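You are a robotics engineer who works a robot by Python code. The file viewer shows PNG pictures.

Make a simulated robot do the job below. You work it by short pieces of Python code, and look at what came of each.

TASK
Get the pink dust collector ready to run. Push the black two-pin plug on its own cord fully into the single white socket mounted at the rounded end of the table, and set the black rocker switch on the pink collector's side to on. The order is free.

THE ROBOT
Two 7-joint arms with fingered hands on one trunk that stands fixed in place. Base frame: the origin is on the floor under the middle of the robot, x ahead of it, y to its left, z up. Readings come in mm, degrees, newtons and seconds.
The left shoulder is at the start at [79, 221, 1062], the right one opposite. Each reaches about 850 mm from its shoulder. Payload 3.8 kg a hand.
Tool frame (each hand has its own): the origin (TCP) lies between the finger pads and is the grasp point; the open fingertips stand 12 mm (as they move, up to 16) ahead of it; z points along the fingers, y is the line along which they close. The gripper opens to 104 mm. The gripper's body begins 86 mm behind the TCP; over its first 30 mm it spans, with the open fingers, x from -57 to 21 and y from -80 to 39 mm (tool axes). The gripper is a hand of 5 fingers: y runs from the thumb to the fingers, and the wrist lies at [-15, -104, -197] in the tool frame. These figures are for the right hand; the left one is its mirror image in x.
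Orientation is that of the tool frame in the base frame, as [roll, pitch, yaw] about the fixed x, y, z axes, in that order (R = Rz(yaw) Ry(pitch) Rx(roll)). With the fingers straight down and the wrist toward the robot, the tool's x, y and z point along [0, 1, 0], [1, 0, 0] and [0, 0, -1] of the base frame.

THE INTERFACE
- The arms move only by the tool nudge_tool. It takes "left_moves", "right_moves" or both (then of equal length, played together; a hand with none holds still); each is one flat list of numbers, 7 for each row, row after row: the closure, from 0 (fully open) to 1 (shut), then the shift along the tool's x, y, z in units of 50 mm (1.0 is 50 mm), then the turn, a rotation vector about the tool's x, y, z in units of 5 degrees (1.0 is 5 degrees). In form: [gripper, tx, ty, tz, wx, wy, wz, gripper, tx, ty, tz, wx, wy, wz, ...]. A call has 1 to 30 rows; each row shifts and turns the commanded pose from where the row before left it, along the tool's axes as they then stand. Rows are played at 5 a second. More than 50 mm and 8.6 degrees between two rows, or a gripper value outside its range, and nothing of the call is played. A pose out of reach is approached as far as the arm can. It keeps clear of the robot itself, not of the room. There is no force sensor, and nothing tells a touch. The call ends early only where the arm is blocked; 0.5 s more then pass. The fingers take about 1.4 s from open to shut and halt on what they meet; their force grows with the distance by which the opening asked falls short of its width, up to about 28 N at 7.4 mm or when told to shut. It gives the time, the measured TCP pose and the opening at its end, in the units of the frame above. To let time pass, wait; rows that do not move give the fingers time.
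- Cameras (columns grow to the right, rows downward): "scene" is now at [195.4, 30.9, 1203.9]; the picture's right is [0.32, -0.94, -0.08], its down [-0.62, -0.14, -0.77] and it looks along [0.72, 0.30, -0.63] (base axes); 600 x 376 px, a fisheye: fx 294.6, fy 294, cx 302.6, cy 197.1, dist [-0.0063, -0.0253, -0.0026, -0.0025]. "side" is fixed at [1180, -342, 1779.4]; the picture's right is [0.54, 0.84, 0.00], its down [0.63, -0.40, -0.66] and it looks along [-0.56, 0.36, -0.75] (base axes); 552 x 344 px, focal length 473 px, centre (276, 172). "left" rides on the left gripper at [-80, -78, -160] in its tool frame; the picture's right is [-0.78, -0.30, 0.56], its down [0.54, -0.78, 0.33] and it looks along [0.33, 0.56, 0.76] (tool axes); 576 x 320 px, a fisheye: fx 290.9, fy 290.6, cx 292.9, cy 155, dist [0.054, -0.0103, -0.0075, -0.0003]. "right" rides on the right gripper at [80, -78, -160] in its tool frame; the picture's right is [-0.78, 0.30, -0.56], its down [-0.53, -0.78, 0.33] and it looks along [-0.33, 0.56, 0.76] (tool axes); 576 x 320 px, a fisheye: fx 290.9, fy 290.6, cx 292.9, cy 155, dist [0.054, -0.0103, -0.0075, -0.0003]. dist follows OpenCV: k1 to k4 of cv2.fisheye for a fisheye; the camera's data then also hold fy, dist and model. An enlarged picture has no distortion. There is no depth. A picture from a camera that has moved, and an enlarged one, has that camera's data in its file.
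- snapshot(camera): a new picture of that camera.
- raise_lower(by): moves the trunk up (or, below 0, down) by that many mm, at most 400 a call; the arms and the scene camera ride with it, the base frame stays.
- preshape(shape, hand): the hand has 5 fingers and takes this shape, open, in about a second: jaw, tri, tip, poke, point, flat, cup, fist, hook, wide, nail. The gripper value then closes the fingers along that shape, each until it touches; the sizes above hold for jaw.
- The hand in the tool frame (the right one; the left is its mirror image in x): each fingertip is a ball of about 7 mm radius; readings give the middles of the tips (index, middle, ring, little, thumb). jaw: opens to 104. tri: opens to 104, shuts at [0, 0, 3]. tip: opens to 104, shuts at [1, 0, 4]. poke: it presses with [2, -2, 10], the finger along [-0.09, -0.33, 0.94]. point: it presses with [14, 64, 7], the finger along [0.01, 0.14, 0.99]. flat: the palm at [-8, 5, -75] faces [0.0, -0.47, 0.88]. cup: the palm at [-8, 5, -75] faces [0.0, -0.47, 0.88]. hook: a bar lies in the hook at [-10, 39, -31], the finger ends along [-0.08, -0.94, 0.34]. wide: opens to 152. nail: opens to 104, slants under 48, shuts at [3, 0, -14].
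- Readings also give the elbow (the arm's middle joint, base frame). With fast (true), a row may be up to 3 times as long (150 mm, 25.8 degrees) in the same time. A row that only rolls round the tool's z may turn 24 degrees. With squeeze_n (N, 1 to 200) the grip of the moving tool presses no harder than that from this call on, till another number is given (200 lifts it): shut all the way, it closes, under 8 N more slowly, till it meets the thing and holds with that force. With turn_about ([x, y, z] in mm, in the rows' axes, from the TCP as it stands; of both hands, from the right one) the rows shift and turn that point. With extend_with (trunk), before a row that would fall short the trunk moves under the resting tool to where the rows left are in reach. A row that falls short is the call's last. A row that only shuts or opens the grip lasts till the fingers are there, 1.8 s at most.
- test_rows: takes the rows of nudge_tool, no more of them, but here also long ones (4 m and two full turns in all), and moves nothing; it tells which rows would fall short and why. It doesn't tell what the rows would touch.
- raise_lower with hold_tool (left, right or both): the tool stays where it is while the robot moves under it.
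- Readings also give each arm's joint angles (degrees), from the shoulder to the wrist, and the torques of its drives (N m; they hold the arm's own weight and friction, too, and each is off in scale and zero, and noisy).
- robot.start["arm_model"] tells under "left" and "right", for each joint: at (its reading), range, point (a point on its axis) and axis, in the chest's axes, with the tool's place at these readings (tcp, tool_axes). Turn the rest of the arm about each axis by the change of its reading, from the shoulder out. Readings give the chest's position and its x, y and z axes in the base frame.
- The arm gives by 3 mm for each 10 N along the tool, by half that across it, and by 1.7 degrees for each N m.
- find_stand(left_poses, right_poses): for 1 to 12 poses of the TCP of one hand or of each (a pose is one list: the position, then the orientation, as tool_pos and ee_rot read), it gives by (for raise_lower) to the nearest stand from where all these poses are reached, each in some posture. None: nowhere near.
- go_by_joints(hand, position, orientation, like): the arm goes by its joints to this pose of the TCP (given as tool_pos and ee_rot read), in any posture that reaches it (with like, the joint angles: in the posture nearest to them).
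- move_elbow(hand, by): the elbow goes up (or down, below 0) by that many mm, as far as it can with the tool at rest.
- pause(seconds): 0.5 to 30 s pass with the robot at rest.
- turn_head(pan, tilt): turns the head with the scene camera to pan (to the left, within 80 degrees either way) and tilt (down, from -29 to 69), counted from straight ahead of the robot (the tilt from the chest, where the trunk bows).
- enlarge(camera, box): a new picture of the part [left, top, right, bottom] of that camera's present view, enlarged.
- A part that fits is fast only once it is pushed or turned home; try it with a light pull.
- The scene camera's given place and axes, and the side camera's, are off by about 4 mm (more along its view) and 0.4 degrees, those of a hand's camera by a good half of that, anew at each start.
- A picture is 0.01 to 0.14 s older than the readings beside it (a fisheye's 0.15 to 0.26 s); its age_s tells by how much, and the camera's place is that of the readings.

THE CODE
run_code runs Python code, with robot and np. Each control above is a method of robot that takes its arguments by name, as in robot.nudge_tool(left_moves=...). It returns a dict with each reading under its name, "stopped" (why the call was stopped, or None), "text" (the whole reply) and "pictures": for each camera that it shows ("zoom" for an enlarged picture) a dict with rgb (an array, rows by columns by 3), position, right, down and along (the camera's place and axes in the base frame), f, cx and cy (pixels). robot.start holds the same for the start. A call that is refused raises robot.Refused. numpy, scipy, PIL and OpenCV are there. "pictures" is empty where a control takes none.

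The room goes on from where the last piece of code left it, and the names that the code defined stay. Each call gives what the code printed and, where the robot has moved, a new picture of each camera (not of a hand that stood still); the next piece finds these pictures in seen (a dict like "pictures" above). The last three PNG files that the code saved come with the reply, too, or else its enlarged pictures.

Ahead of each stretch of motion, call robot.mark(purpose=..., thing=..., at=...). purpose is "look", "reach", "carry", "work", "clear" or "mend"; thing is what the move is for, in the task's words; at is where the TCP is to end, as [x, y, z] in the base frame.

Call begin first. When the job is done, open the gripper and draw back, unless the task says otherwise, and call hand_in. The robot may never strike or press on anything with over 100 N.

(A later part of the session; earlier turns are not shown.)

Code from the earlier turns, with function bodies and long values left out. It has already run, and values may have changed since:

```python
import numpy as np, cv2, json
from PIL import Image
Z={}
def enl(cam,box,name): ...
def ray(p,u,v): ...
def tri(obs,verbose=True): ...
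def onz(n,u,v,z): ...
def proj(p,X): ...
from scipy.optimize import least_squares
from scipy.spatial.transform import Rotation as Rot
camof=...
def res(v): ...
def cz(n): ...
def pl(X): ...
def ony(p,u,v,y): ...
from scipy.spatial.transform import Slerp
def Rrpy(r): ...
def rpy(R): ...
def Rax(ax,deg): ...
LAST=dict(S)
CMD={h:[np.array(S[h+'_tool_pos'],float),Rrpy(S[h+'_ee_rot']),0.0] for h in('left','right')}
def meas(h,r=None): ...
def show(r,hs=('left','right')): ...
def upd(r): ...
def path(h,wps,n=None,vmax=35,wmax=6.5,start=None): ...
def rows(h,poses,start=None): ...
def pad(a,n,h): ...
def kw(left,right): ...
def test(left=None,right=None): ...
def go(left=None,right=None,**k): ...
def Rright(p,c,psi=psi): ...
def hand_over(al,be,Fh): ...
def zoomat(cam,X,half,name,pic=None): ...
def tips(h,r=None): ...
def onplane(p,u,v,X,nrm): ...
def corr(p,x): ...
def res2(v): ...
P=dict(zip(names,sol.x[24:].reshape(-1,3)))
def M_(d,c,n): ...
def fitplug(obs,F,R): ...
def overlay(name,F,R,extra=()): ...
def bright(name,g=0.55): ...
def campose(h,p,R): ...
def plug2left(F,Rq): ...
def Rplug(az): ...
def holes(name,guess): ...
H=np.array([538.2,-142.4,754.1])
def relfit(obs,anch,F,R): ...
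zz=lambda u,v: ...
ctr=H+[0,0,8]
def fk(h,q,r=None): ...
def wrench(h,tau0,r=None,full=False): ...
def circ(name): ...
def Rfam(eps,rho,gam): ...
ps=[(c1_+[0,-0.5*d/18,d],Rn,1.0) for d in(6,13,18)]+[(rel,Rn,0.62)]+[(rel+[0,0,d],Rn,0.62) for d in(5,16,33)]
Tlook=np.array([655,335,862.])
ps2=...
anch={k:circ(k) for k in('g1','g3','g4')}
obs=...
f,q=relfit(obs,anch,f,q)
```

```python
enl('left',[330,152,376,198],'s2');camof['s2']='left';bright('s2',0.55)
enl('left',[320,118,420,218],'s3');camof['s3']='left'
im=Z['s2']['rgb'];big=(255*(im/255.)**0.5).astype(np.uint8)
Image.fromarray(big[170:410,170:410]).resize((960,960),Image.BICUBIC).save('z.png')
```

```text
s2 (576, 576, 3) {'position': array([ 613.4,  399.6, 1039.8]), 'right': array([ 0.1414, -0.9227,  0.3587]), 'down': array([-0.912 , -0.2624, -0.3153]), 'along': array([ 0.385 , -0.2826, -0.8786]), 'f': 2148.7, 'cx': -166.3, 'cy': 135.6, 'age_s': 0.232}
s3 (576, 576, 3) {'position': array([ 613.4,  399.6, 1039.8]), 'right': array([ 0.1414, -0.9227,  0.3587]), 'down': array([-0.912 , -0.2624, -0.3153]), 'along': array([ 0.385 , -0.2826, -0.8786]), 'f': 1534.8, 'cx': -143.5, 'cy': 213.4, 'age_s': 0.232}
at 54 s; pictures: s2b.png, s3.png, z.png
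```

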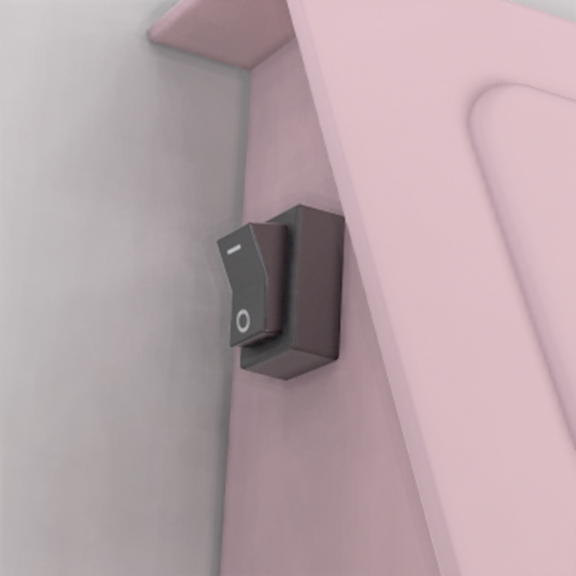

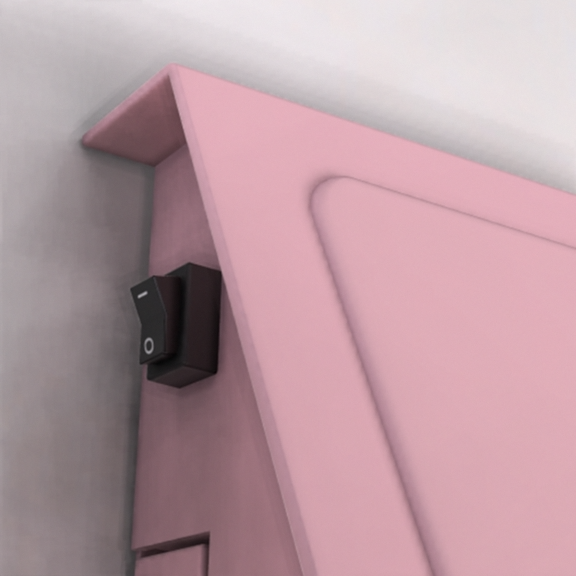

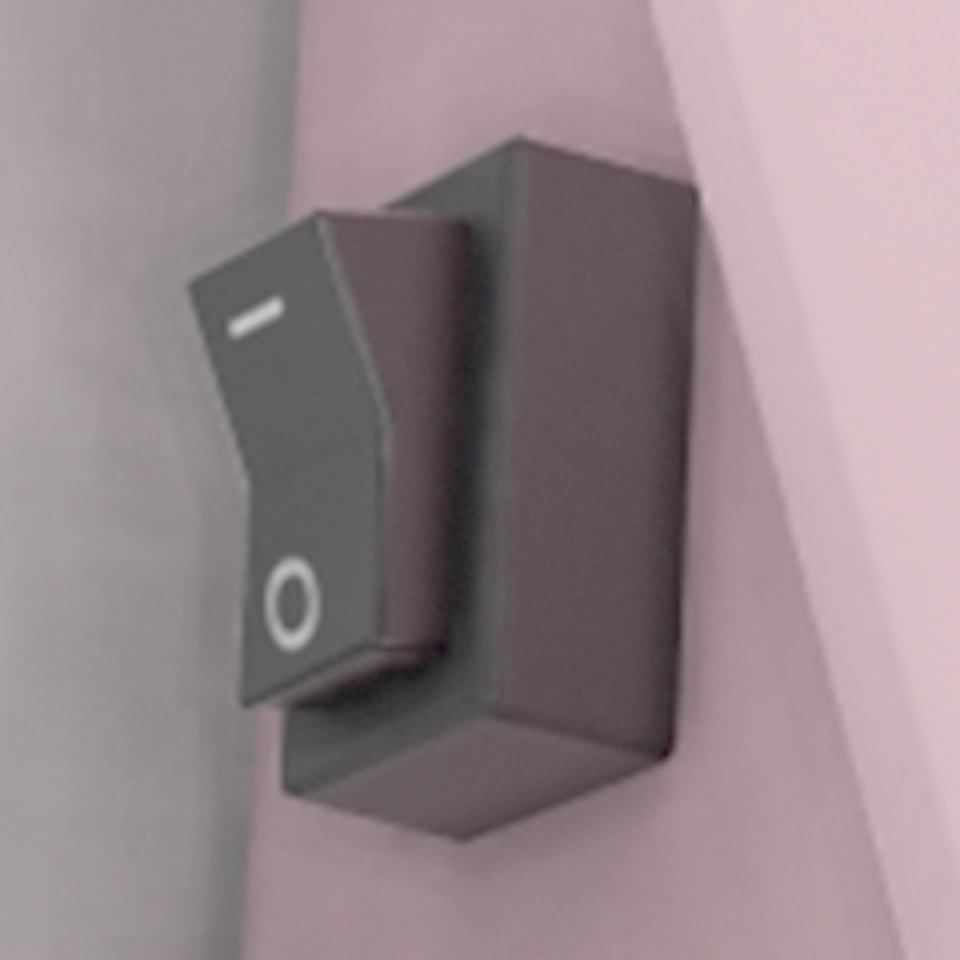

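```python
c2=cz('s2');c3=cz('s3');c1=cz('s1')
print('wall foot',[np.round(onz(c2,u,v,750),1) for u,v in[(250,70),(245,200),(232,380),(221,560)]],[np.round(onz(c1,u,v,750),1) for u,v in[(241,150),(222,440),(215,560)]])
print('rear foot',np.round(onz(c2,149,37,750),1),'rear top',tri([(c3,171,66),(cz('d3'),364,254),(cz('b3'),224,71),(cz('d1'),140,204)]))
zz=lambda u,v:(170+u/4,170+v/4)
for yw in(236.,237.5):
    print('wall',yw)
    b=[ony(c2,*zz(u,v),yw) for u,v in[(700,190),(673,753),(463,840)]];print('base',np.round(b,1))
    fr=[onz(c2,*zz(520,137),b[0][2]),onz(c2,*zz(497,710),b[1][2]),onz(c2,*zz(283,790),b[2][2])];print('front',np.round(fr,1))
    zc=(b[1][2]+b[2][2])/2
    for hw in(5,5.5,6):
        top=[onz(c2,*zz(u,v),zc+hw) for u,v in[(322,213),(389,425),(380,645)]];bot=[onz(c2,*zz(u,v),zc-hw) for u,v in[(188,288),(248,487),(242,707)]]
        print(hw,np.round(top,1).tolist(),np.round(bot,1).tolist())
print('rim',[np.round(ony(c2,u,v,252.),1) for u,v in[(288,0),(345,215),(440,570)]])
def tx(cam,u,v,y): return np.round(ony(cam,u,v,y),1)
zoomat('scene',[730,430,770],30,'m1');zoomat('side',[730,430,770],38,'m2')
```

```text
wall foot [array([774.5, 235. , 750. ]), array([750.9, 234.2, 750. ]), array([719.9, 234.2, 750. ]), array([691. , 233.8, 750. ])] [array([685.7, 233.5, 750. ]), array([590.1, 232.8, 750. ]), array([556.6, 232.2, 750. ])]
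[777.8 252.5 787.4] [1.4, 1.1, 0.4, 0.5]
rear foot [774.8 254.4 750. ] rear top [777.76024658 252.52000684 787.40382835]
wall 236.0
base [[737.2 236.  782.9]
 [715.2 236.  783.1]
 [715.1 236.  769.2]]
front [[737.2 243.8 782.9]
 [715.  243.4 783.1]
 [715.2 243.8 769.2]]
5 [[732.9, 250.8, 781.1], [725.5, 247.4, 781.1], [717.0, 247.1, 781.1]] [[732.9, 250.5, 771.1], [725.8, 247.3, 771.1], [717.2, 246.9, 771.1]]
5.5 [[732.6, 251.0, 781.6], [725.2, 247.7, 781.6], [716.8, 247.4, 781.6]] [[733.2, 250.2, 770.6], [726.0, 247.0, 770.6], [717.4, 246.6, 770.6]]
6 [[732.4, 251.3, 782.1], [725.0, 248.0, 782.1], [716.6, 247.7, 782.1]] [[733.4, 249.9, 770.1], [726.2, 246.7, 770.1], [717.6, 246.3, 770.1]]
wall 237.5
base [[736.1 237.5 785.3]
 [714.3 237.5 785.5]
 [714.2 237.5 771.7]]
front [[736.1 245.2 785.3]
 [714.1 244.8 785.5]
 [714.2 245.2 771.7]]
5 [[731.8, 252.1, 783.6], [724.4, 248.8, 783.6], [716.1, 248.6, 783.6]] [[731.9, 251.8, 773.6], [724.8, 248.7, 773.6], [716.3, 248.3, 773.6]]
5.5 [[731.5, 252.4, 784.1], [724.2, 249.1, 784.1], [715.9, 248.9, 784.1]] [[732.1, 251.5, 773.1], [725.0, 248.4, 773.1], [716.5, 248.0, 773.1]]
6 [[731.3, 252.7, 784.6], [724.0, 249.4, 784.6], [715.7, 249.2, 784.6]] [[732.3, 251.3, 772.6], [725.2, 248.1, 772.6], [716.6, 247.7, 772.6]]
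rim [array([765.8, 252. , 789.6]), array([725.6, 252. , 808. ]), array([674.1, 252. , 831.7])]
m1 scene [209. 149. 269. 209.] f 2238.3
m2 side [389. 161. 465. 237.] f 2139.0
at 54 s; pictures: m1.png, m2.png
```

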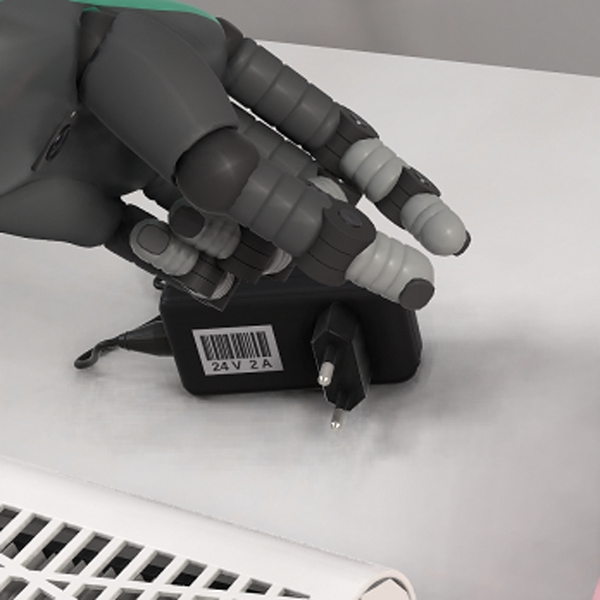

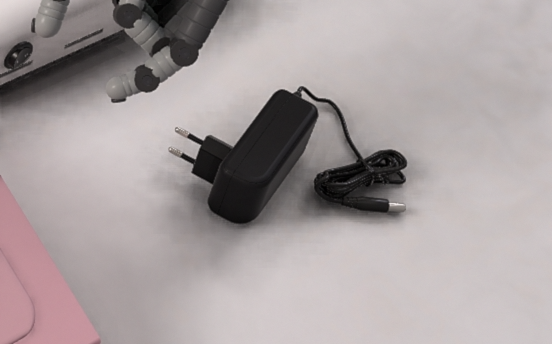

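```python
robot.mark(purpose='reach',thing="black rocker switch on the pink collector's side",at=[731.,262.,780.])
r=upd(robot.preshape(shape='poke',hand='left'));CMD['left'][2]=0.0;show(r,['left']);print(r['text'])
pl0,Rl0=meas('left');c=pl0-Rl0[:,2]*45
zoomat('scene',c,42,'m1');zoomat('side',c,38,'m2');zoomat('left',pl0,70,'m3')
print('adapter',[np.round(onz(cz('m1'),u,v,750)) for u,v in[]])
```

```text
t 56.1 stopped None
left [655.1, 334.4, 862.8] [-148.7, 47.8, 134.3] open 0.0 err [ 0.1 -0.6  0.8] [0.  0.2 0.1]
   tips [[-0.5, 12.8, 5.8], [9.1, -3.2, -41.5], [24.8, -6.6, -50.7], [38.5, -8.5, -55.1], [-36.2, 38.9, -30.4]]
   q [51.4, 47.4, -12.9, 74.9, 78.8, -70.7, 43.6] tau [14.11, 7.45, 7.32, 4.3, 0.55, 0.75, 0.04] elbow [224.2, 431.8, 919.9]
t: 56.1
left_tool_pos: [655.1, 334.4, 862.8]
left_ee_rot: [-148.7, 47.8, 134.3]
left_opening: 0.0
left_shape: poke
left_fingertips: [[-0.5, 12.8, 5.8], [9.1, -3.2, -41.5], [24.8, -6.6, -50.7], [38.5, -8.5, -55.1], [-36.2, 38.9, -30.4]]
left_joint angles: [51.4, 47.4, -12.9, 74.9, 78.8, -70.7, 43.6]
left_joint torques: [14.11, 7.45, 7.32, 4.3, 0.55, 0.75, 0.04]
left_elbow: [224.2, 431.8, 919.9]
right_tool_pos: [545.8, -312.2, 787.5]
right_ee_rot: [-174.3, -69.7, 91.7]
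right_opening: 43.7
right_shape: nail
right_fingertips: [[0.6, 29.0, -12.2], [-8.9, -2.8, -47.3], [-26.0, -6.2, -55.1], [-36.0, -7.8, -61.4], [1.2, -29.9, -14.9]]
right_joint angles: [26.4, 38.9, 7.2, 73.4, 106.9, -76.5, -2.8]
right_joint torques: [9.63, 9.56, 4.86, 4.92, 1.04, 0.26, -0.24]
right_elbow: [153.7, -404.7, 849.5]
trunk travel left (down, up): [-150.0, 306.0]
chest position: [39.8, -0.7, 1071.8]
chest axes: [[0.9703, 0.0, -0.242], [0.0, 1.0, 0.0], [0.242, 0.0, 0.9703]]
head pan, tilt: [19.3, 25.7]
m1 scene [193. 116. 277. 200.] f 1903.5
m2 side [362. 122. 438. 198.] f 2139.0
m3 left [226. 138. 366. 278.] f 1116.2
adapter []
at 56 s; pictures: scene, left, side, m1.png, m2.png, m3.png
```

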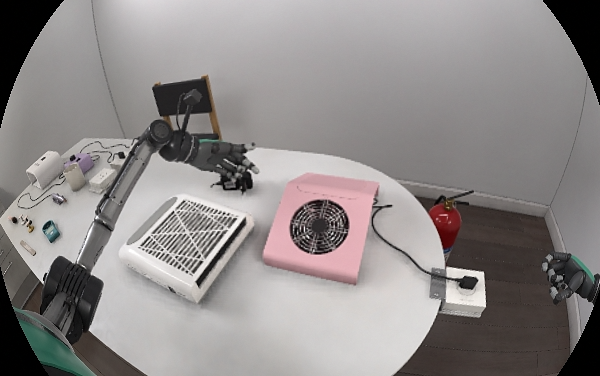

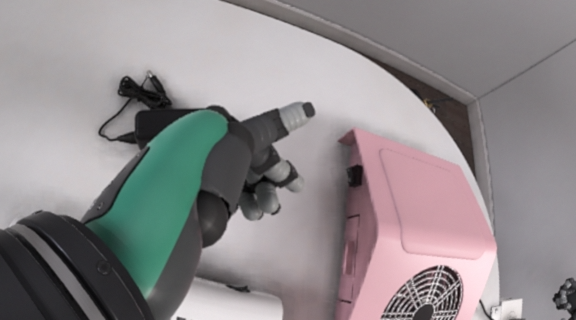

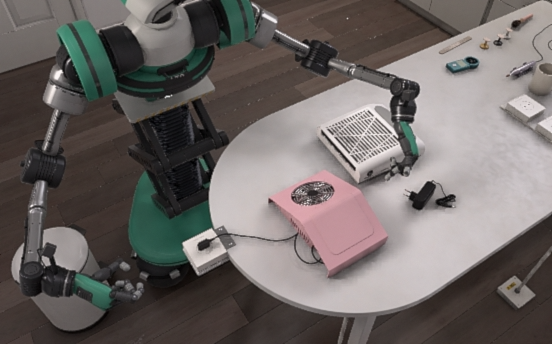

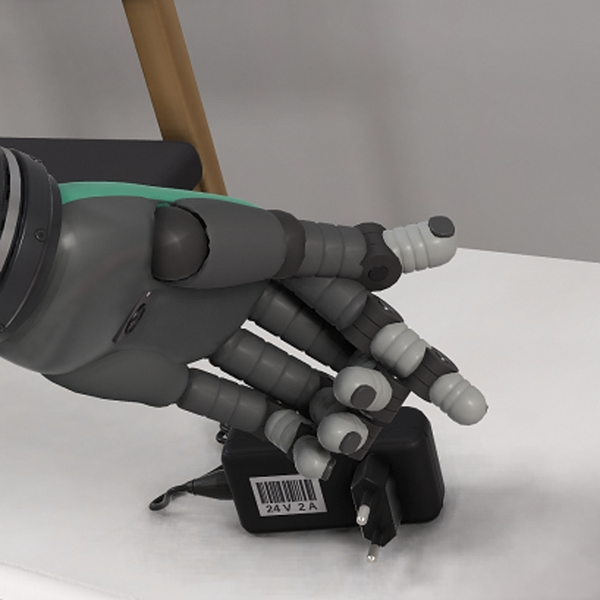

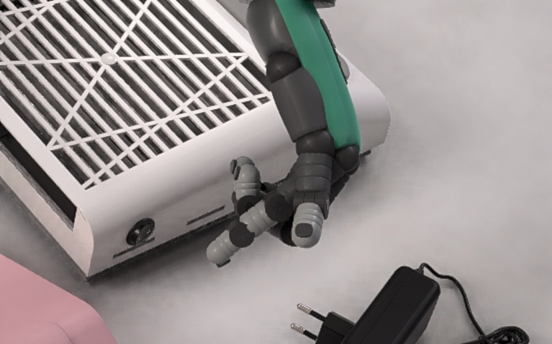

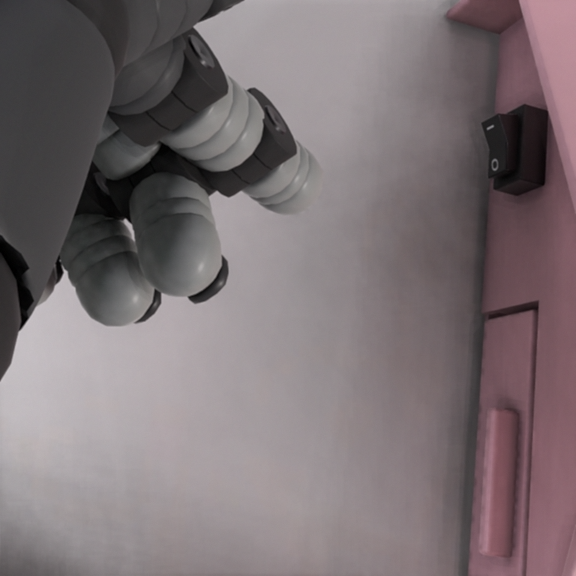

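```python
pl0,Rl0=meas('left')
for nm,o in dict(index=[('m1',466,404),('m2',219,253),('m3',291,184)],thumb=[('m1',434,243),('m2',306,233)],mid=[('m1',354,386),('m3',178,252)],ring=[('m1',336,432),('m3',114,288)],idxDIP=[('m1',430,370),('m2',241,233)],littlePIP=[('m1',268,418),('m2',275,190)]).items():
    X=tri([(cz(a),u,v) for a,u,v in o],False);print(nm,np.round(Rl0.T@(X-pl0),1))
r=robot.test_rows(left_moves=[0,0,0,0,0,0,0]);print(r['text']);print(np.round(tips('left'),1))
s=robot.snapshot(camera='left');Image.fromarray(s['pictures']['left']['rgb']).save('z.png')
```

```text
index [-2.3 15.2  8. ]
thumb [-36.9  37.3 -29.5]
mid [  7.6   1.4 -24.1]
ring [ 24.9   4.1 -20.9]
idxDIP [-4.4 13.4 -7.7]
littlePIP [ 41.3  14.5 -43.9]
every row is in reach
left fingertips at the last pose, as now bent (base frame): [[666.0, 335.0, 854.0], [645.0, 373.0, 881.0], [633.0, 387.0, 875.0], [624.0, 396.0, 868.0], [703.0, 355.0, 893.0]]
[[667.  333.5 855.4]
 [645.1 371.6 881. ]
 [634.1 385.6 875.8]
 [625.7 395.1 868.9]
 [704.2 354.3 893.5]]
at 56 s; pictures: scene, side, z.png
```

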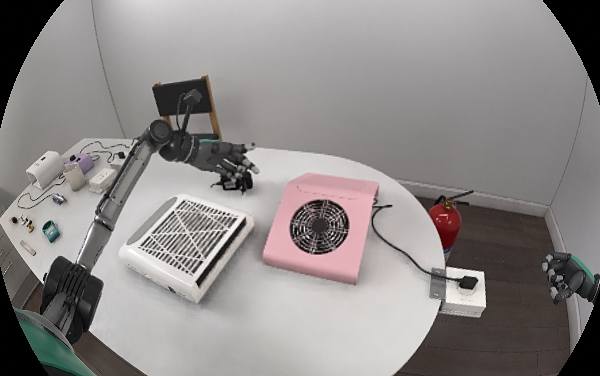

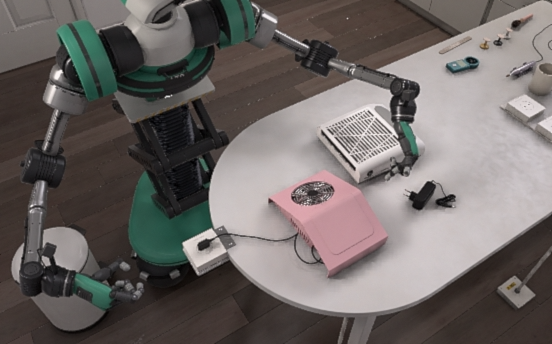

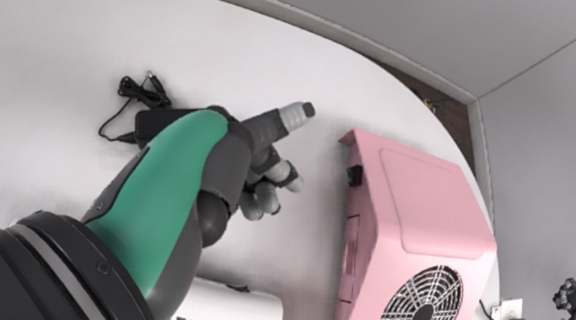

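```python
zoomat('side',[730,430,770],38,'m2')
print('pins');tri([(cz('m1'),362,521),(cz('m2'),176,130)]);tri([(cz('m1'),371,560),(cz('m2'),170,150)])
print('strain');tri([(cz('m1'),190,487),(cz('m2'),300,90)])
print('bottom front',np.round(onz(cz('m1'),245,530,750)),np.round(onz(cz('m1'),435,520,750)))
for z in(780,790,800):print(z,[np.round(onz(cz('m2'),u,v,z)[:2]).tolist() for u,v in[(280,93),(313,110),(262,180),(228,170)]],[np.round(onz(cz('m1'),u,v,z)[:2]).tolist() for u,v in[(228,428),(420,410)]])
def handpts(shape_tips):
    P_=[(np.array(t,float),8) for t in shape_tips]
    P_+=[(np.array(p,float),r_) for p,r_ in[((41,14,-44),10),((28,20,-32),10),((11,20,-28),10),((27,-2,-28),9),((41,-5,-38),9),((45,20,-85),13),((28,27,-76),13),((40,-10,-100),18),((35,-45,-120),22),((0,10,-90),22),((15,-104,-197),45),((0,-75,-150),38),((-80,-78,-160),28),((-25,-25,-100),18),((-33,5,-68),12)]]
    return P_
def clearance(ball,R,tp):
    T=ball-R@np.array(tp[0]);out={}
    for p,r_ in handpts(tp)[1:]:
        X=T+R@p
        def box(lo,hi):return np.linalg.norm(np.maximum(0,np.maximum(np.array(lo)-X,X-np.array(hi))))-r_
        ztop=np.interp(X[0],[504,655,777],[765,843,790])
        for k,d in(('table',X[2]-750-r_),('adapter',box([675,385,750],[760,490,795])),('white',box([370,311,750],[597,555,812])),('pink',box([504,68,750],[778,253,ztop]))):
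            if k not in out or d<out[k][0]:out[k]=(round(float(d),1),p.tolist())
    return T,out
tp=LAST['left_fingertips']
for e,ro,g in[(42,25,10),(45,25,20),(45,35,20),(48,25,25),(40,45,20),(50,15,20)]:
    R=Rfam(e,ro,g);print(e,ro,g,'finger',np.round(R@[0.09,-.33,.94],2))
    for b in([731,254,775],[729,280,781]):
        T,o=clearance(np.array(b,float),R,tp);print('   ',o)
```

```text
m2 side [389. 161. 465. 237.] f 2139.0
pins
[683.4 396.9 780.4] [0.2, 0.2]
[683.5 397.4 761.1] [0.3, 0.3]
strain
[697.4 487.2 772.4] [1.7, 1.7]
bottom front [701. 468. 750.] [726. 394. 750.]
780 [[696.0, 471.0], [716.0, 478.0], [739.0, 414.0], [723.0, 402.0]] [[728.0, 484.0], [758.0, 411.0]]
790 [[700.0, 463.0], [721.0, 470.0], [743.0, 406.0], [727.0, 394.0]] [[715.0, 474.0], [745.0, 402.0]]
800 [[705.0, 455.0], [725.0, 462.0], [748.0, 399.0], [732.0, 387.0]] [[703.0, 463.0], [732.0, 393.0]]
42 25 10 finger [-0.2  -0.78 -0.59]
    {'table': (18.8, [28.0, 20.0, -32.0]), 'adapter': (25.4, [45.0, 20.0, -85.0]), 'white': (43.3, [35.0, -45.0, -120.0]), 'pink': (20.9, [-36.2, 38.9, -30.4])}
    {'table': (24.8, [28.0, 20.0, -32.0]), 'adapter': (5.1, [45.0, 20.0, -85.0]), 'white': (45.8, [35.0, -45.0, -120.0]), 'pink': (44.9, [-36.2, 38.9, -30.4])}
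45 25 20 finger [-0.08 -0.78 -0.62]
    {'table': (21.3, [28.0, 20.0, -32.0]), 'adapter': (34.4, [45.0, 20.0, -85.0]), 'white': (38.3, [35.0, -45.0, -120.0]), 'pink': (18.3, [27.0, -2.0, -28.0])}
    {'table': (27.3, [28.0, 20.0, -32.0]), 'adapter': (14.2, [45.0, 20.0, -85.0]), 'white': (41.9, [35.0, -45.0, -120.0]), 'pink': (44.3, [27.0, -2.0, -28.0])}
45 35 20 finger [-0.05 -0.81 -0.58]
    {'table': (22.3, [28.0, 20.0, -32.0]), 'adapter': (39.2, [45.0, 20.0, -85.0]), 'white': (46.4, [35.0, -45.0, -120.0]), 'pink': (14.2, [27.0, -2.0, -28.0])}
    {'table': (28.3, [28.0, 20.0, -32.0]), 'adapter': (18.9, [45.0, 20.0, -85.0]), 'white': (50.2, [35.0, -45.0, -120.0]), 'pink': (40.2, [27.0, -2.0, -28.0])}
48 25 25 finger [-0.02 -0.75 -0.66]
    {'table': (23.8, [28.0, 20.0, -32.0]), 'adapter': (41.5, [45.0, 20.0, -85.0]), 'white': (40.2, [35.0, -45.0, -120.0]), 'pink': (14.5, [27.0, -2.0, -28.0])}
    {'table': (29.8, [28.0, 20.0, -32.0]), 'adapter': (21.9, [45.0, 20.0, -85.0]), 'white': (44.1, [35.0, -45.0, -120.0]), 'pink': (40.5, [27.0, -2.0, -28.0])}
40 45 20 finger [ 0.   -0.88 -0.47]
    {'table': (20.0, [28.0, 20.0, -32.0]), 'adapter': (40.3, [45.0, 20.0, -85.0]), 'white': (47.1, [40.0, -10.0, -100.0]), 'pink': (11.5, [27.0, -2.0, -28.0])}
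    {'table': (26.0, [28.0, 20.0, -32.0]), 'adapter': (18.0, [45.0, 20.0, -85.0]), 'white': (47.5, [40.0, -10.0, -100.0]), 'pink': (37.5, [27.0, -2.0, -28.0])}
50 15 20 finger [-0.12 -0.68 -0.72]
    {'table': (25.1, [28.0, 20.0, -32.0]), 'adapter': (36.1, [45.0, 20.0, -85.0]), 'white': (39.8, [35.0, -45.0, -120.0]), 'pink': (19.1, [9.1, -3.2, -41.5])}
    {'table': (31.1, [28.0, 20.0, -32.0]), 'adapter': (19.2, [45.0, 20.0, -85.0]), 'white': (43.3, [35.0, -45.0, -120.0]), 'pink': (42.2, [-36.2, 38.9, -30.4])}
at 56 s; pictures: m2.png
```

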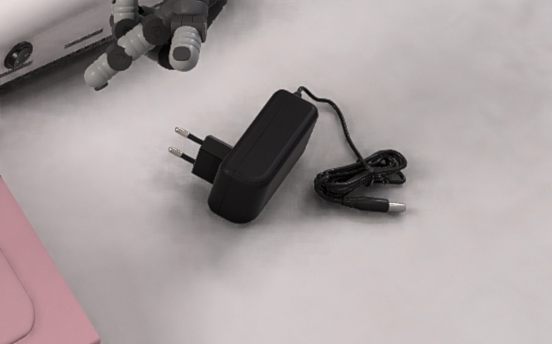

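```python
Rs=Rfam(45,25,20)
ball=np.array([728,277,781.]);Tp=ball-Rs@np.array([-1.5,7,5.])
pl_=path('left',[(Tp+[-14,14,34],Rs,0.0),(Tp,Rs,0.0)],n=9)
robot.mark(purpose='reach',thing="black rocker switch on the pink collector's side",at=[float(x) for x in Tp])
t=test(left=pl_)
if 'every row' in t['text']:
    r=go(left=pl_)
    print(np.round(tips('left'),1))
    zoomat('left',[728,255,776],45,'s4');bright('s4',0.55)
    zoomat('scene',[715,290,790],32,'m1');zoomat('side',[715,290,800],36,'m2')
```

```text
every row is in reach
left fingertips at the last pose, as now bent (base frame): [[731.0, 281.0, 778.0], [702.0, 308.0, 811.0], [687.0, 319.0, 808.0], [676.0, 326.0, 802.0], [764.0, 304.0, 818.0]]
t 58.5 stopped None
left [720.3, 277.4, 786.7] [-157.2, 40.0, 143.2] open 0.0 err [-0.3  0.5  1. ] [-0.  -0.2 -0.1]
   tips [[-4.2, -11.7, -1.8], [9.6, -4.0, -47.0], [25.3, -7.3, -54.4], [36.8, -8.0, -61.2], [-15.8, 8.4, -38.4]]
   q [55.9, 36.9, -26.4, 72.7, 50.0, -60.2, 67.1] tau [15.55, 4.5, 7.01, 5.08, 0.02, 0.92, 0.09] elbow [257.7, 386.2, 899.9]
[[713.6 269.8 794.1]
 [700.  310.7 814.9]
 [686.1 320.9 811. ]
 [676.9 330.3 808.6]
 [727.  300.6 821.5]]
s4 left [282. 169. 372. 259.] f 1737.5
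m1 scene [252. 151. 316. 215.] f 2238.3
m2 side [350. 175. 422. 247.] f 2257.8
at 59 s; pictures: scene, left, side, s4b.png, m1.png, m2.png
```

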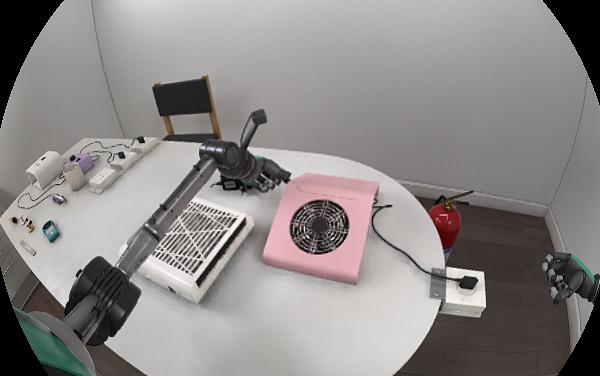

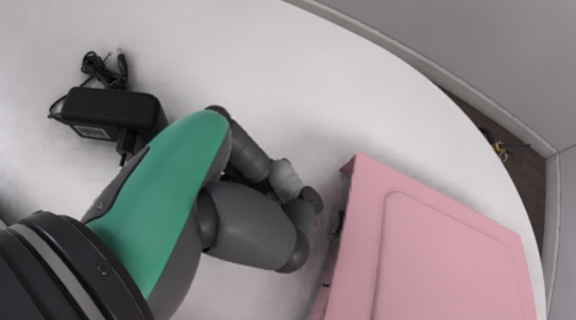

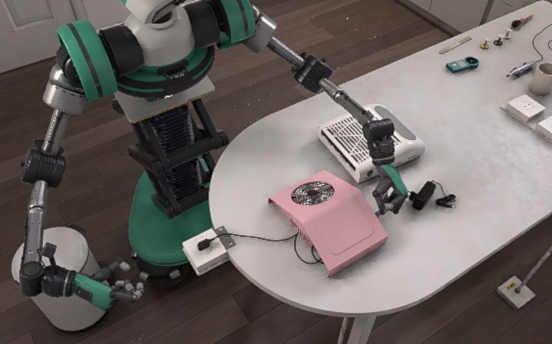

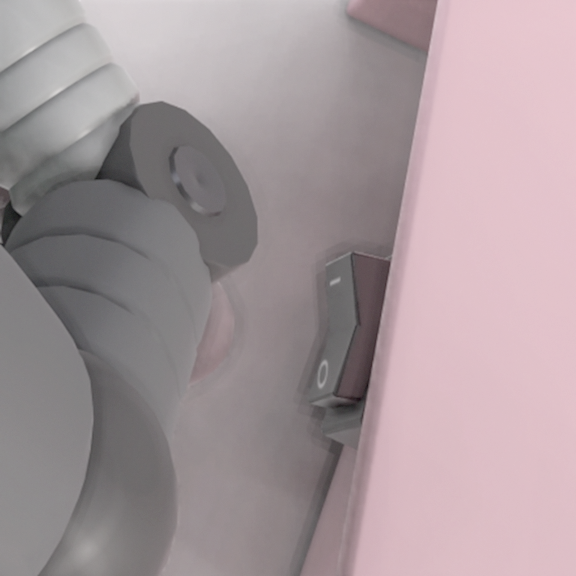

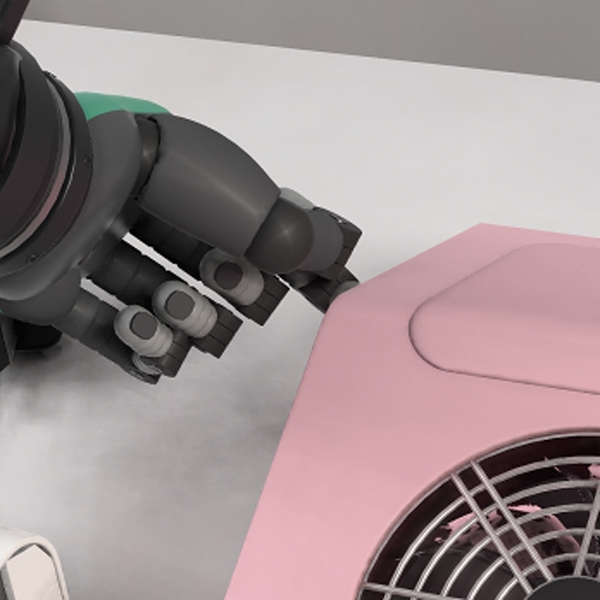

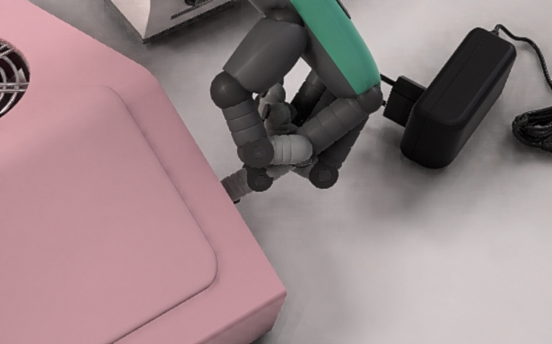

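```python
pl0,Rl0=meas('left')
for nm,o in dict(index=[('s4',190,330),('m2',232,188)],thumbIP=[('s4',197,180),('m2',257,153)]).items():
    X=tri([(cz(a),u,v) for a,u,v in o]);print(nm,np.round(Rl0.T@(X-pl0),1))
for nm,o in dict(Itop=[('s4',353,253),('s2',*zz(322,213))],Ibot=[('s4',327,265),('s2',*zz(188,288))],Mtop=[('s4',358,323),('s2',*zz(389,425))],Otop=[('s4',333,394),('s2',*zz(380,645))],Obot=[('s4',308,404),('s2',*zz(242,707))],Omark=[('s4',323,374),('s2',*zz(292,604))],Imark=[('s4',335,282),('s2',*zz(256,317))],foot=[('s4',348,10),('s2',149,37)]).items():
    print(nm,end=' ');tri([(cz(a),u,v) for a,u,v in o])
r=upd(robot.pause(seconds=0.5));show(r,['left']);print(np.round(tips('left'),1))
zoomat('left',[728,255,776],45,'s5');bright('s5',0.55);zoomat('side',[715,290,800],26,'m2');zoomat('scene',[715,280,800],26,'m1')
```

```text
[714.1 266.5 797.5] [0.2, 0.2]
index [ -8.1 -14.3  -1.9]
[718.6 275.5 827. ] [1.3, 1.3]
thumbIP [-25.8 -14.4 -27.6]
Itop [736.1 246.8 774.3] [0.1, 0.1]
Ibot [736.2 246.7 764.2] [0.2, 0.2]
Mtop [728.4 243.5 774.5] [0.1, 0.1]
Otop [719.2 243.9 775.7] [0.0, 0.0]
Obot [719.3 243.6 765.4] [0.1, 0.1]
Omark [722.4 244.1 769.4] [0.0, 0.0]
Imark [733.4 246.4 769.2] [0.0, 0.0]
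foot [778.6 251.2 743.6] [0.3, 0.3]
t 59.0 stopped None
left [720.0, 276.9, 786.1] [-157.2, 40.0, 143.2] open 0.0 err [-0.6  0.   0.4] [-0.  -0.2 -0.1]
   tips [[-4.2, -11.7, -1.8], [9.6, -4.0, -47.0], [25.3, -7.3, -54.4], [36.8, -8.0, -61.2], [-15.8, 8.4, -38.4]]
   q [55.9, 36.8, -26.4, 72.6, 49.9, -60.1, 67.1] tau [15.72, 3.92, 6.95, 4.6, 0.05, 0.93, 0.12] elbow [257.7, 386.2, 899.9]
[[713.3 269.3 793.5]
 [699.7 310.2 814.3]
 [685.8 320.4 810.4]
 [676.6 329.8 808. ]
 [726.7 300.1 820.9]]
s5 left [282. 169. 372. 259.] f 1737.5
m2 side [360. 185. 412. 237.] f 3126.2
m1 scene [262. 154. 314. 206.] f 2238.3
at 59 s; pictures: scene, side, s5b.png, m2.png, m1.png
```

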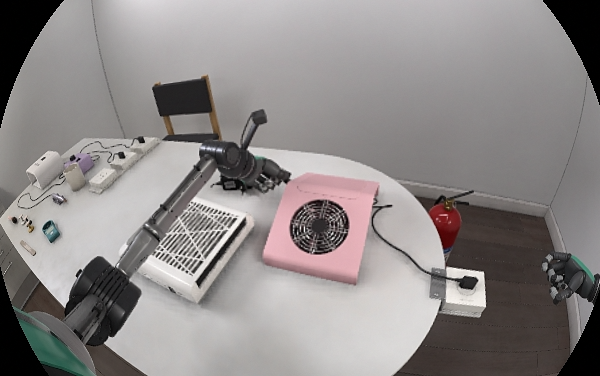

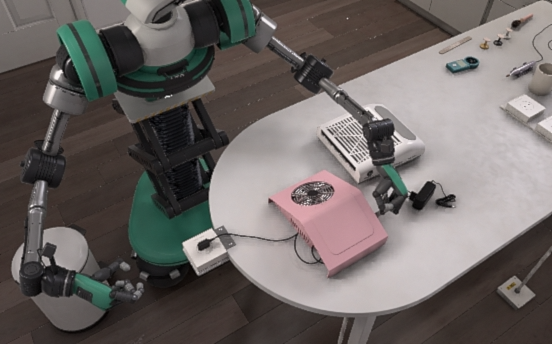

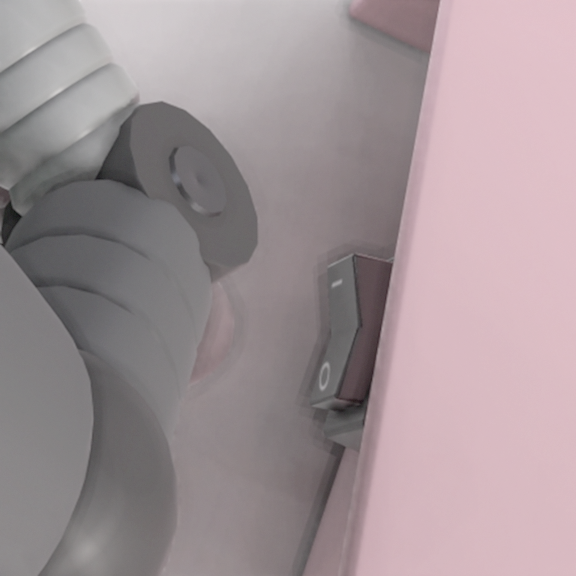

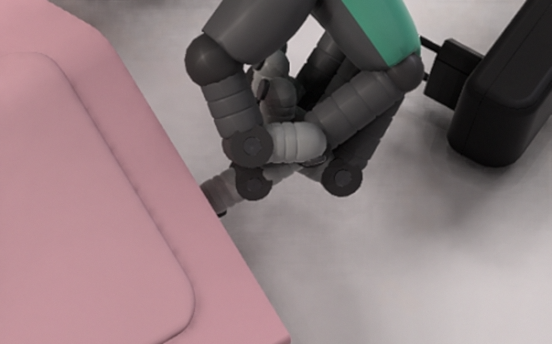

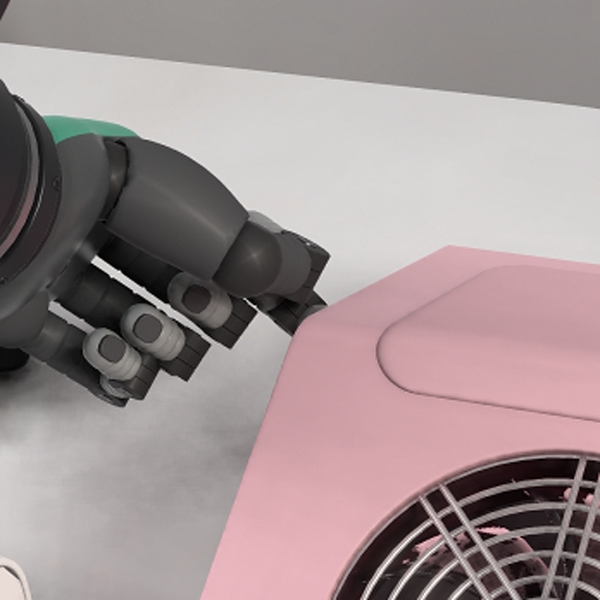

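```python
zoomat('left',[765,250,775],45,'s6');bright('s6',0.7)
foot=np.array([776.3,252.5,750.]);top=np.array([777.8,252.5,787.4])
print([np.round(proj(cz(n),X),1) for n in('s6','s3') for X in(foot,top)])
```

```text
s6 left [304. 128. 394. 218.] f 1763.7
[array([216.1, 266.5]), array([325.1, 163.2]), array([ 89.4, 139.3]), array([176.6,  69.8])]
at 59 s; pictures: s6.png, s6b.png
```

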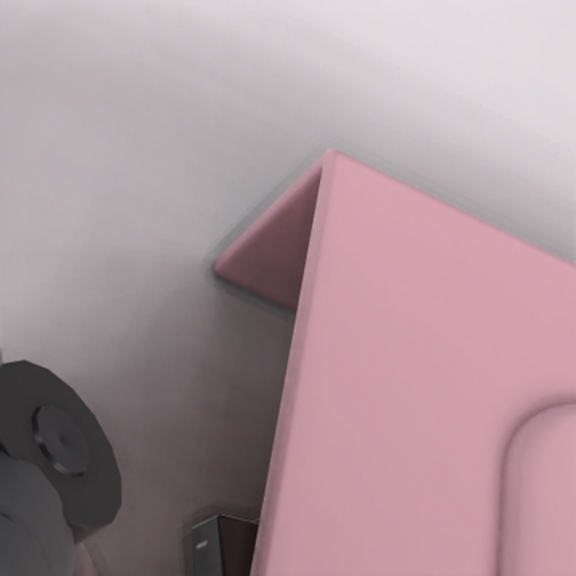

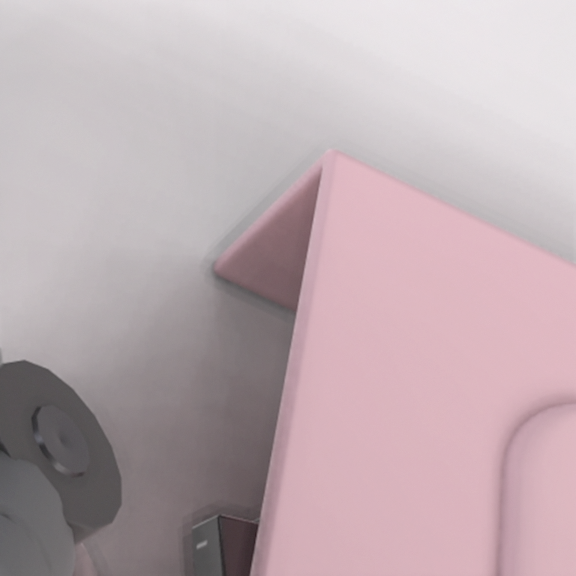

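```python
SW=dict(Itop=[('s5',355,255),('s2',*zz(322,213))],Ibot=[('s5',329,267),('s2',*zz(188,288))],Mtop=[('s5',360,326),('s2',*zz(389,425))],Otop=[('s5',335,397),('s2',*zz(380,645))],Obot=[('s5',310,407),('s2',*zz(242,707))],Omark=[('s5',324.5,376),('s2',*zz(292,604))],Imark=[('s5',337,284),('s2',*zz(256,317))],
 foot=[('s6',212,267),('s2',149,37)],top=[('s6',330,150),('s3',171,66),('d3',364,254),('d1',140,204)])
grp={'s2':0,'s3':0,'s5':1,'s6':1};nm_=list(SW);X1=np.array([tri([(cz(a),u,v) for a,u,v in SW[k]],False) for k in nm_])
def rs(v):
    X=v[12:].reshape(-1,3);r=[]
    for k,x in zip(nm_,X):
        for im,u,w in SW[k]:
            c=corr(cz(im),v[6*grp[im]:6*grp[im]+6]) if im in grp else cz(im)
            r+=list((proj(c,x)-[u,w])/(1.5 if im in grp else 3))
    for i in(0,1):r+=list(v[6*i:6*i+3]/1.5)+list(v[6*i+3:6*i+6]/0.2)
    D=dict(zip(nm_,X));r+=[(D['foot'][2]-750)/0.5,(D['foot'][1]-D['top'][1])/0.5]
    return np.array(r)
so=least_squares(rs,np.r_[np.zeros(12),X1.ravel()]);D=dict(zip(nm_,so.x[12:].reshape(-1,3)));print(np.round(so.x[:12],2))
for k in nm_:print(k,np.round(D[k],1))
c5=corr(cz('s5'),so.x[6:12])
for nm,o in dict(index=[(c5,188,330),(cz('m2'),209,197)],thumbIP=[(c5,197,180),(cz('m2'),251,146)],idxDIP=[(cz('m1'),310,312),(cz('m2'),254,184)]).items():
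    X=tri(o);print(nm,np.round(Rl0.T@(X-pl0),1))
def handpts(tp):
    P_=[(np.array(t,float),8) for t in tp]
    return P_+[(np.array(p,float),r_) for p,r_ in[((-25,-14,-28),8.5),((-10,-10,-30),8.5),((-22,-35,-52),11),((-4,-2,-14),9),((-5,12,-35),10),((41,14,-46),10),((27,24,-33),11),((9,27,-32),11),((9,2,-24),10),((26,0,-30),10),((38,-3,-42),9),((45,20,-85),13),((28,27,-76),13),((-8,33,-72),13),((40,-10,-100),18),((35,-45,-120),22),((0,10,-90),22),((15,-104,-197),45),((0,-75,-150),38),((-80,-78,-160),28),((-12,-45,-85),18)]]
tp=LAST['left_fingertips'];out=[]
for e in range(25,50,3):
    for ro in range(0,75,7):
        for g in range(-10,35,5):
            R=Rfam(e,ro,g);T,o=clearance(np.array([731.5,253,774.]),R,tp);T2,o2=clearance(np.array([729,268,778.]),R,tp)
            wr=np.linalg.norm(T+R@[15,-104,-197]-[79,221,1062]);ang=np.degrees(Rot.from_matrix(R@Rs.T).magnitude())
            m=min(min(v[0] for k,v in o.items() if k!='pink'),min(v[0] for v in o2.values()))
            out.append((min(o['pink'][0],m-3),e,ro,g,round(wr),round(ang),o,o2['adapter']))
out=[o for o in out if o[4]<600];out.sort(key=lambda o:-o[0]+0.05*o[5])
for o in out[:8]:print(o)
print(clearance(np.array([731.5,253,774.]),Rs,tp))
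```

```text
[ 0.92  0.67 -0.76 -0.05  0.1   0.    0.02  1.2   1.04 -0.1   0.02  0.03]
Itop [733.3 247.6 779. ]
Ibot [733.5 247.3 768.9]
Mtop [725.7 244.4 779.3]
Otop [716.8 244.7 780.2]
Obot [716.9 244.2 769.9]
Omark [719.9 244.9 774.2]
Imark [730.7 247.1 773.9]
foot [774.4 252.5 750. ]
top [777.7 252.2 787.9]
[713.1 265.5 795. ] [0.3, 0.3]
index [ -6.3 -14.9   0.3]
[718.2 275.5 826.5] [0.4, 0.4]
thumbIP [-25.1 -14.5 -27.3]
[719.4 280.2 798.5] [1.5, 1.5]
idxDIP [ -5.8  -2.5 -10.4]
(4.5, 49, 70, 20, 595, 45, {'table': (7.5, [27.0, 24.0, -33.0]), 'adapter': (40.7, [-8.0, 33.0, -72.0]), 'white': (56.1, [40.0, -10.0, -100.0]), 'pink': (6.1, [-4.0, -2.0, -14.0])}, (26.5, [-8.0, 33.0, -72.0]))
(4.5, 49, 70, 25, 590, 49, {'table': (7.5, [27.0, 24.0, -33.0]), 'adapter': (41.7, [-8.0, 33.0, -72.0]), 'white': (51.5, [45.0, 20.0, -85.0]), 'pink': (5.9, [-4.0, -2.0, -14.0])}, (27.5, [-8.0, 33.0, -72.0]))
(4.5, 49, 70, 30, 586, 53, {'table': (7.5, [27.0, 24.0, -33.0]), 'adapter': (43.3, [-8.0, 33.0, -72.0]), 'white': (46.0, [45.0, 20.0, -85.0]), 'pink': (5.5, [-4.0, -2.0, -14.0])}, (29.1, [-8.0, 33.0, -72.0]))
(3.4000000000000004, 49, 63, 15, 590, 35, {'table': (6.4, [27.0, 24.0, -33.0]), 'adapter': (37.8, [45.0, 20.0, -85.0]), 'white': (61.4, [40.0, -10.0, -100.0]), 'pink': (4.3, [-25.0, -14.0, -28.0])}, (24.2, [45.0, 20.0, -85.0]))
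(3.4000000000000004, 49, 63, 20, 585, 38, {'table': (6.4, [27.0, 24.0, -33.0]), 'adapter': (41.1, [-8.0, 33.0, -72.0]), 'white': (55.9, [40.0, -10.0, -100.0]), 'pink': (5.5, [-25.0, -14.0, -28.0])}, (27.1, [-8.0, 33.0, -72.0]))
(3.4000000000000004, 49, 63, 25, 580, 42, {'table': (6.4, [27.0, 24.0, -33.0]), 'adapter': (41.6, [-8.0, 33.0, -72.0]), 'white': (51.0, [40.0, -10.0, -100.0]), 'pink': (6.0, [-4.0, -2.0, -14.0])}, (27.7, [-8.0, 33.0, -72.0]))
(2.9, 49, 63, 10, 596, 32, {'table': (6.4, [27.0, 24.0, -33.0]), 'adapter': (33.6, [45.0, 20.0, -85.0]), 'white': (67.3, [40.0, -10.0, -100.0]), 'pink': (2.9, [-25.0, -14.0, -28.0])}, (20.2, [45.0, 20.0, -85.0]))
(2.7, 49, 56, 20, 577, 31, {'table': (5.7, [27.0, 24.0, -33.0]), 'adapter': (37.9, [45.0, 20.0, -85.0]), 'white': (56.6, [40.0, -10.0, -100.0]), 'pink': (3.5, [-25.0, -14.0, -28.0])}, (24.0, [45.0, 20.0, -85.0]))
(array([738.11526885, 260.6383954 , 766.539227  ]), {'table': (4.4, [27.0, 24.0, -33.0]), 'adapter': (22.5, [45.0, 20.0, -85.0]), 'white': (42.4, [35.0, -45.0, -120.0]), 'pink': (-2.0, [-25.0, -14.0, -28.0])})
at 59 s; pictures: none, as the robot has not moved
```

```python
for nm,(u,v),xx in(('midPIP',(343,179),1.),('idxMCP',(408,70),-10.),('idxDIP',(254,184),-12.),('thumbMCP',(210,58),-22.)):
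    X=onplane(cz('m2'),u,v,pl0+Rl0[:,0]*xx,Rl0[:,0]);print(nm,np.round(Rl0.T@(X-pl0),1))
tipL=np.array([-5.3,-13.3,-0.8])
Rs2=Rfam(49,66,22);print(np.round(Rs2,2))
ballp=np.array([731.5,266,775.5]);Tp2=ballp-Rs2@tipL
T0_,R0_=CMD['left'][0],CMD['left'][1];b0=T0_+R0_@tipL
sl=Slerp([0,1],Rot.from_matrix([R0_,Rs2]));ps=[]
for s in(0.05,0.15,0.3,0.45,0.6,0.74,0.86,0.95,1.0):
    R=sl(s).as_matrix();b=b0+(ballp-b0)*s**1.5+np.array([0,5,0])*np.sin(np.pi*s);ps.append((b-R@tipL,R,0.0))
    print(np.round(b),{k:v[0] for k,v in clearance(b,R,[list(tipL)]+tp[1:])[1].items()})
test(left=ps+[(Tp2+[0,-20,0],Rs2,0.0)])
```

```text
midPIP [  1.   29.6 -28. ]
idxMCP [-10.   28.5 -78.2]
idxDIP [-12.   -3.6 -12.7]
thumbMCP [-22.  -43.9 -50.3]
[[-0.96  0.12  0.25]
 [-0.06  0.79 -0.61]
 [-0.27 -0.6  -0.75]]
[714. 268. 793.] {'table': 23.0, 'adapter': 11.9, 'white': 42.0, 'pink': 17.5}
[715. 269. 793.] {'table': 21.7, 'adapter': 11.6, 'white': 43.7, 'pink': 19.3}
[717. 271. 791.] {'table': 19.4, 'adapter': 12.0, 'white': 46.5, 'pink': 21.6}
[719. 272. 788.] {'table': 16.9, 'adapter': 13.7, 'white': 47.9, 'pink': 23.0}
[722. 271. 785.] {'table': 14.4, 'adapter': 17.3, 'white': 48.1, 'pink': 23.6}
[725. 270. 782.] {'table': 12.0, 'adapter': 21.8, 'white': 49.2, 'pink': 23.3}
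[728. 268. 779.] {'table': 10.1, 'adapter': 25.2, 'white': 50.7, 'pink': 22.6}
[730. 267. 777.] {'table': 8.6, 'adapter': 25.9, 'white': 52.2, 'pink': 21.8}
[732. 266. 776.] {'table': 7.8, 'adapter': 26.5, 'white': 53.2, 'pink': 20.9}
every row is in reach
left fingertips at the last pose, as now bent (base frame): [[730.0, 249.0, 775.0], [707.0, 281.0, 801.0], [689.0, 283.0, 805.0], [676.0, 285.0, 807.0], [735.0, 287.0, 794.0]]
at 59 s; pictures: scene, side
```

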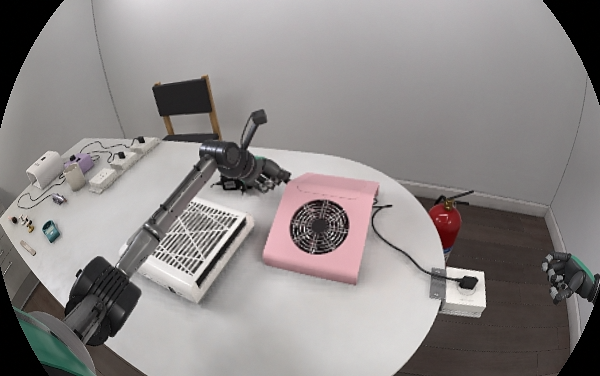

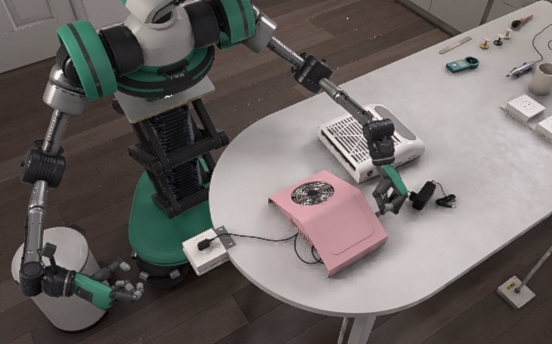

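```python
Rs2=Rfam(52,66,22)
ballp=np.array([731.5,265,775.5]);Tp2=ballp-Rs2@tipL
sl=Slerp([0,1],Rot.from_matrix([R0_,Rs2]));ps=[]
for s in(0.05,0.15,0.3,0.45,0.6,0.74,0.86,0.95,1.0):
    R=sl(s).as_matrix();b=b0+(ballp-b0)*s**1.7+np.array([0,3,0])*np.sin(np.pi*s);ps.append((b-R@tipL,R,0.0))
robot.mark(purpose='reach',thing="black rocker switch on the pink collector's side",at=[float(x) for x in Tp2])
t=test(left=ps+[(Tp2+[0,-20,0],Rs2,0.0)])
if 'every row' in t['text']:
    r=go(left=ps);print(np.round(tips('left'),1));tauS=np.array(r['left_joint torques'])
    zoomat('side',[730,275,790],26,'m2');zoomat('scene',[715,280,790],26,'m1');zoomat('left',[735,252,776],50,'s7');bright('s7',0.55)
```

```text
every row is in reach
left fingertips at the last pose, as now bent (base frame): [[730.0, 248.0, 775.0], [707.0, 279.0, 803.0], [690.0, 280.0, 807.0], [677.0, 282.0, 810.0], [735.0, 285.0, 796.0]]
t 61.3 stopped None
left [727.7, 274.1, 765.7] [-144.6, 14.5, -177.7] open 0.0 err [-0.3 -1.1 -0.4] [ 0.1  0.  -0.3]
   tips [[-4.2, -11.7, -1.8], [9.6, -4.0, -47.0], [25.3, -7.3, -54.4], [36.8, -8.0, -61.2], [-15.8, 8.4, -38.4]]
   q [73.6, 23.0, -32.2, 49.1, 35.6, -85.5, 99.1] tau [18.34, 1.06, 4.15, 5.02, -0.18, 0.46, 0.04] elbow [329.1, 322.5, 942.9]
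[[730.  265.7 774.7]
 [707.3 297.3 802.6]
 [690.  298.2 806.4]
 [677.3 301.  809.3]
 [735.2 303.5 795.2]]
m2 side [359. 194. 411. 246.] f 3126.2
m1 scene [262. 157. 314. 209.] f 2238.3
s7 left [277. 185. 377. 285.] f 1504.4
at 61 s; pictures: scene, left, side, m1.png, s7.png, s7b.png
```

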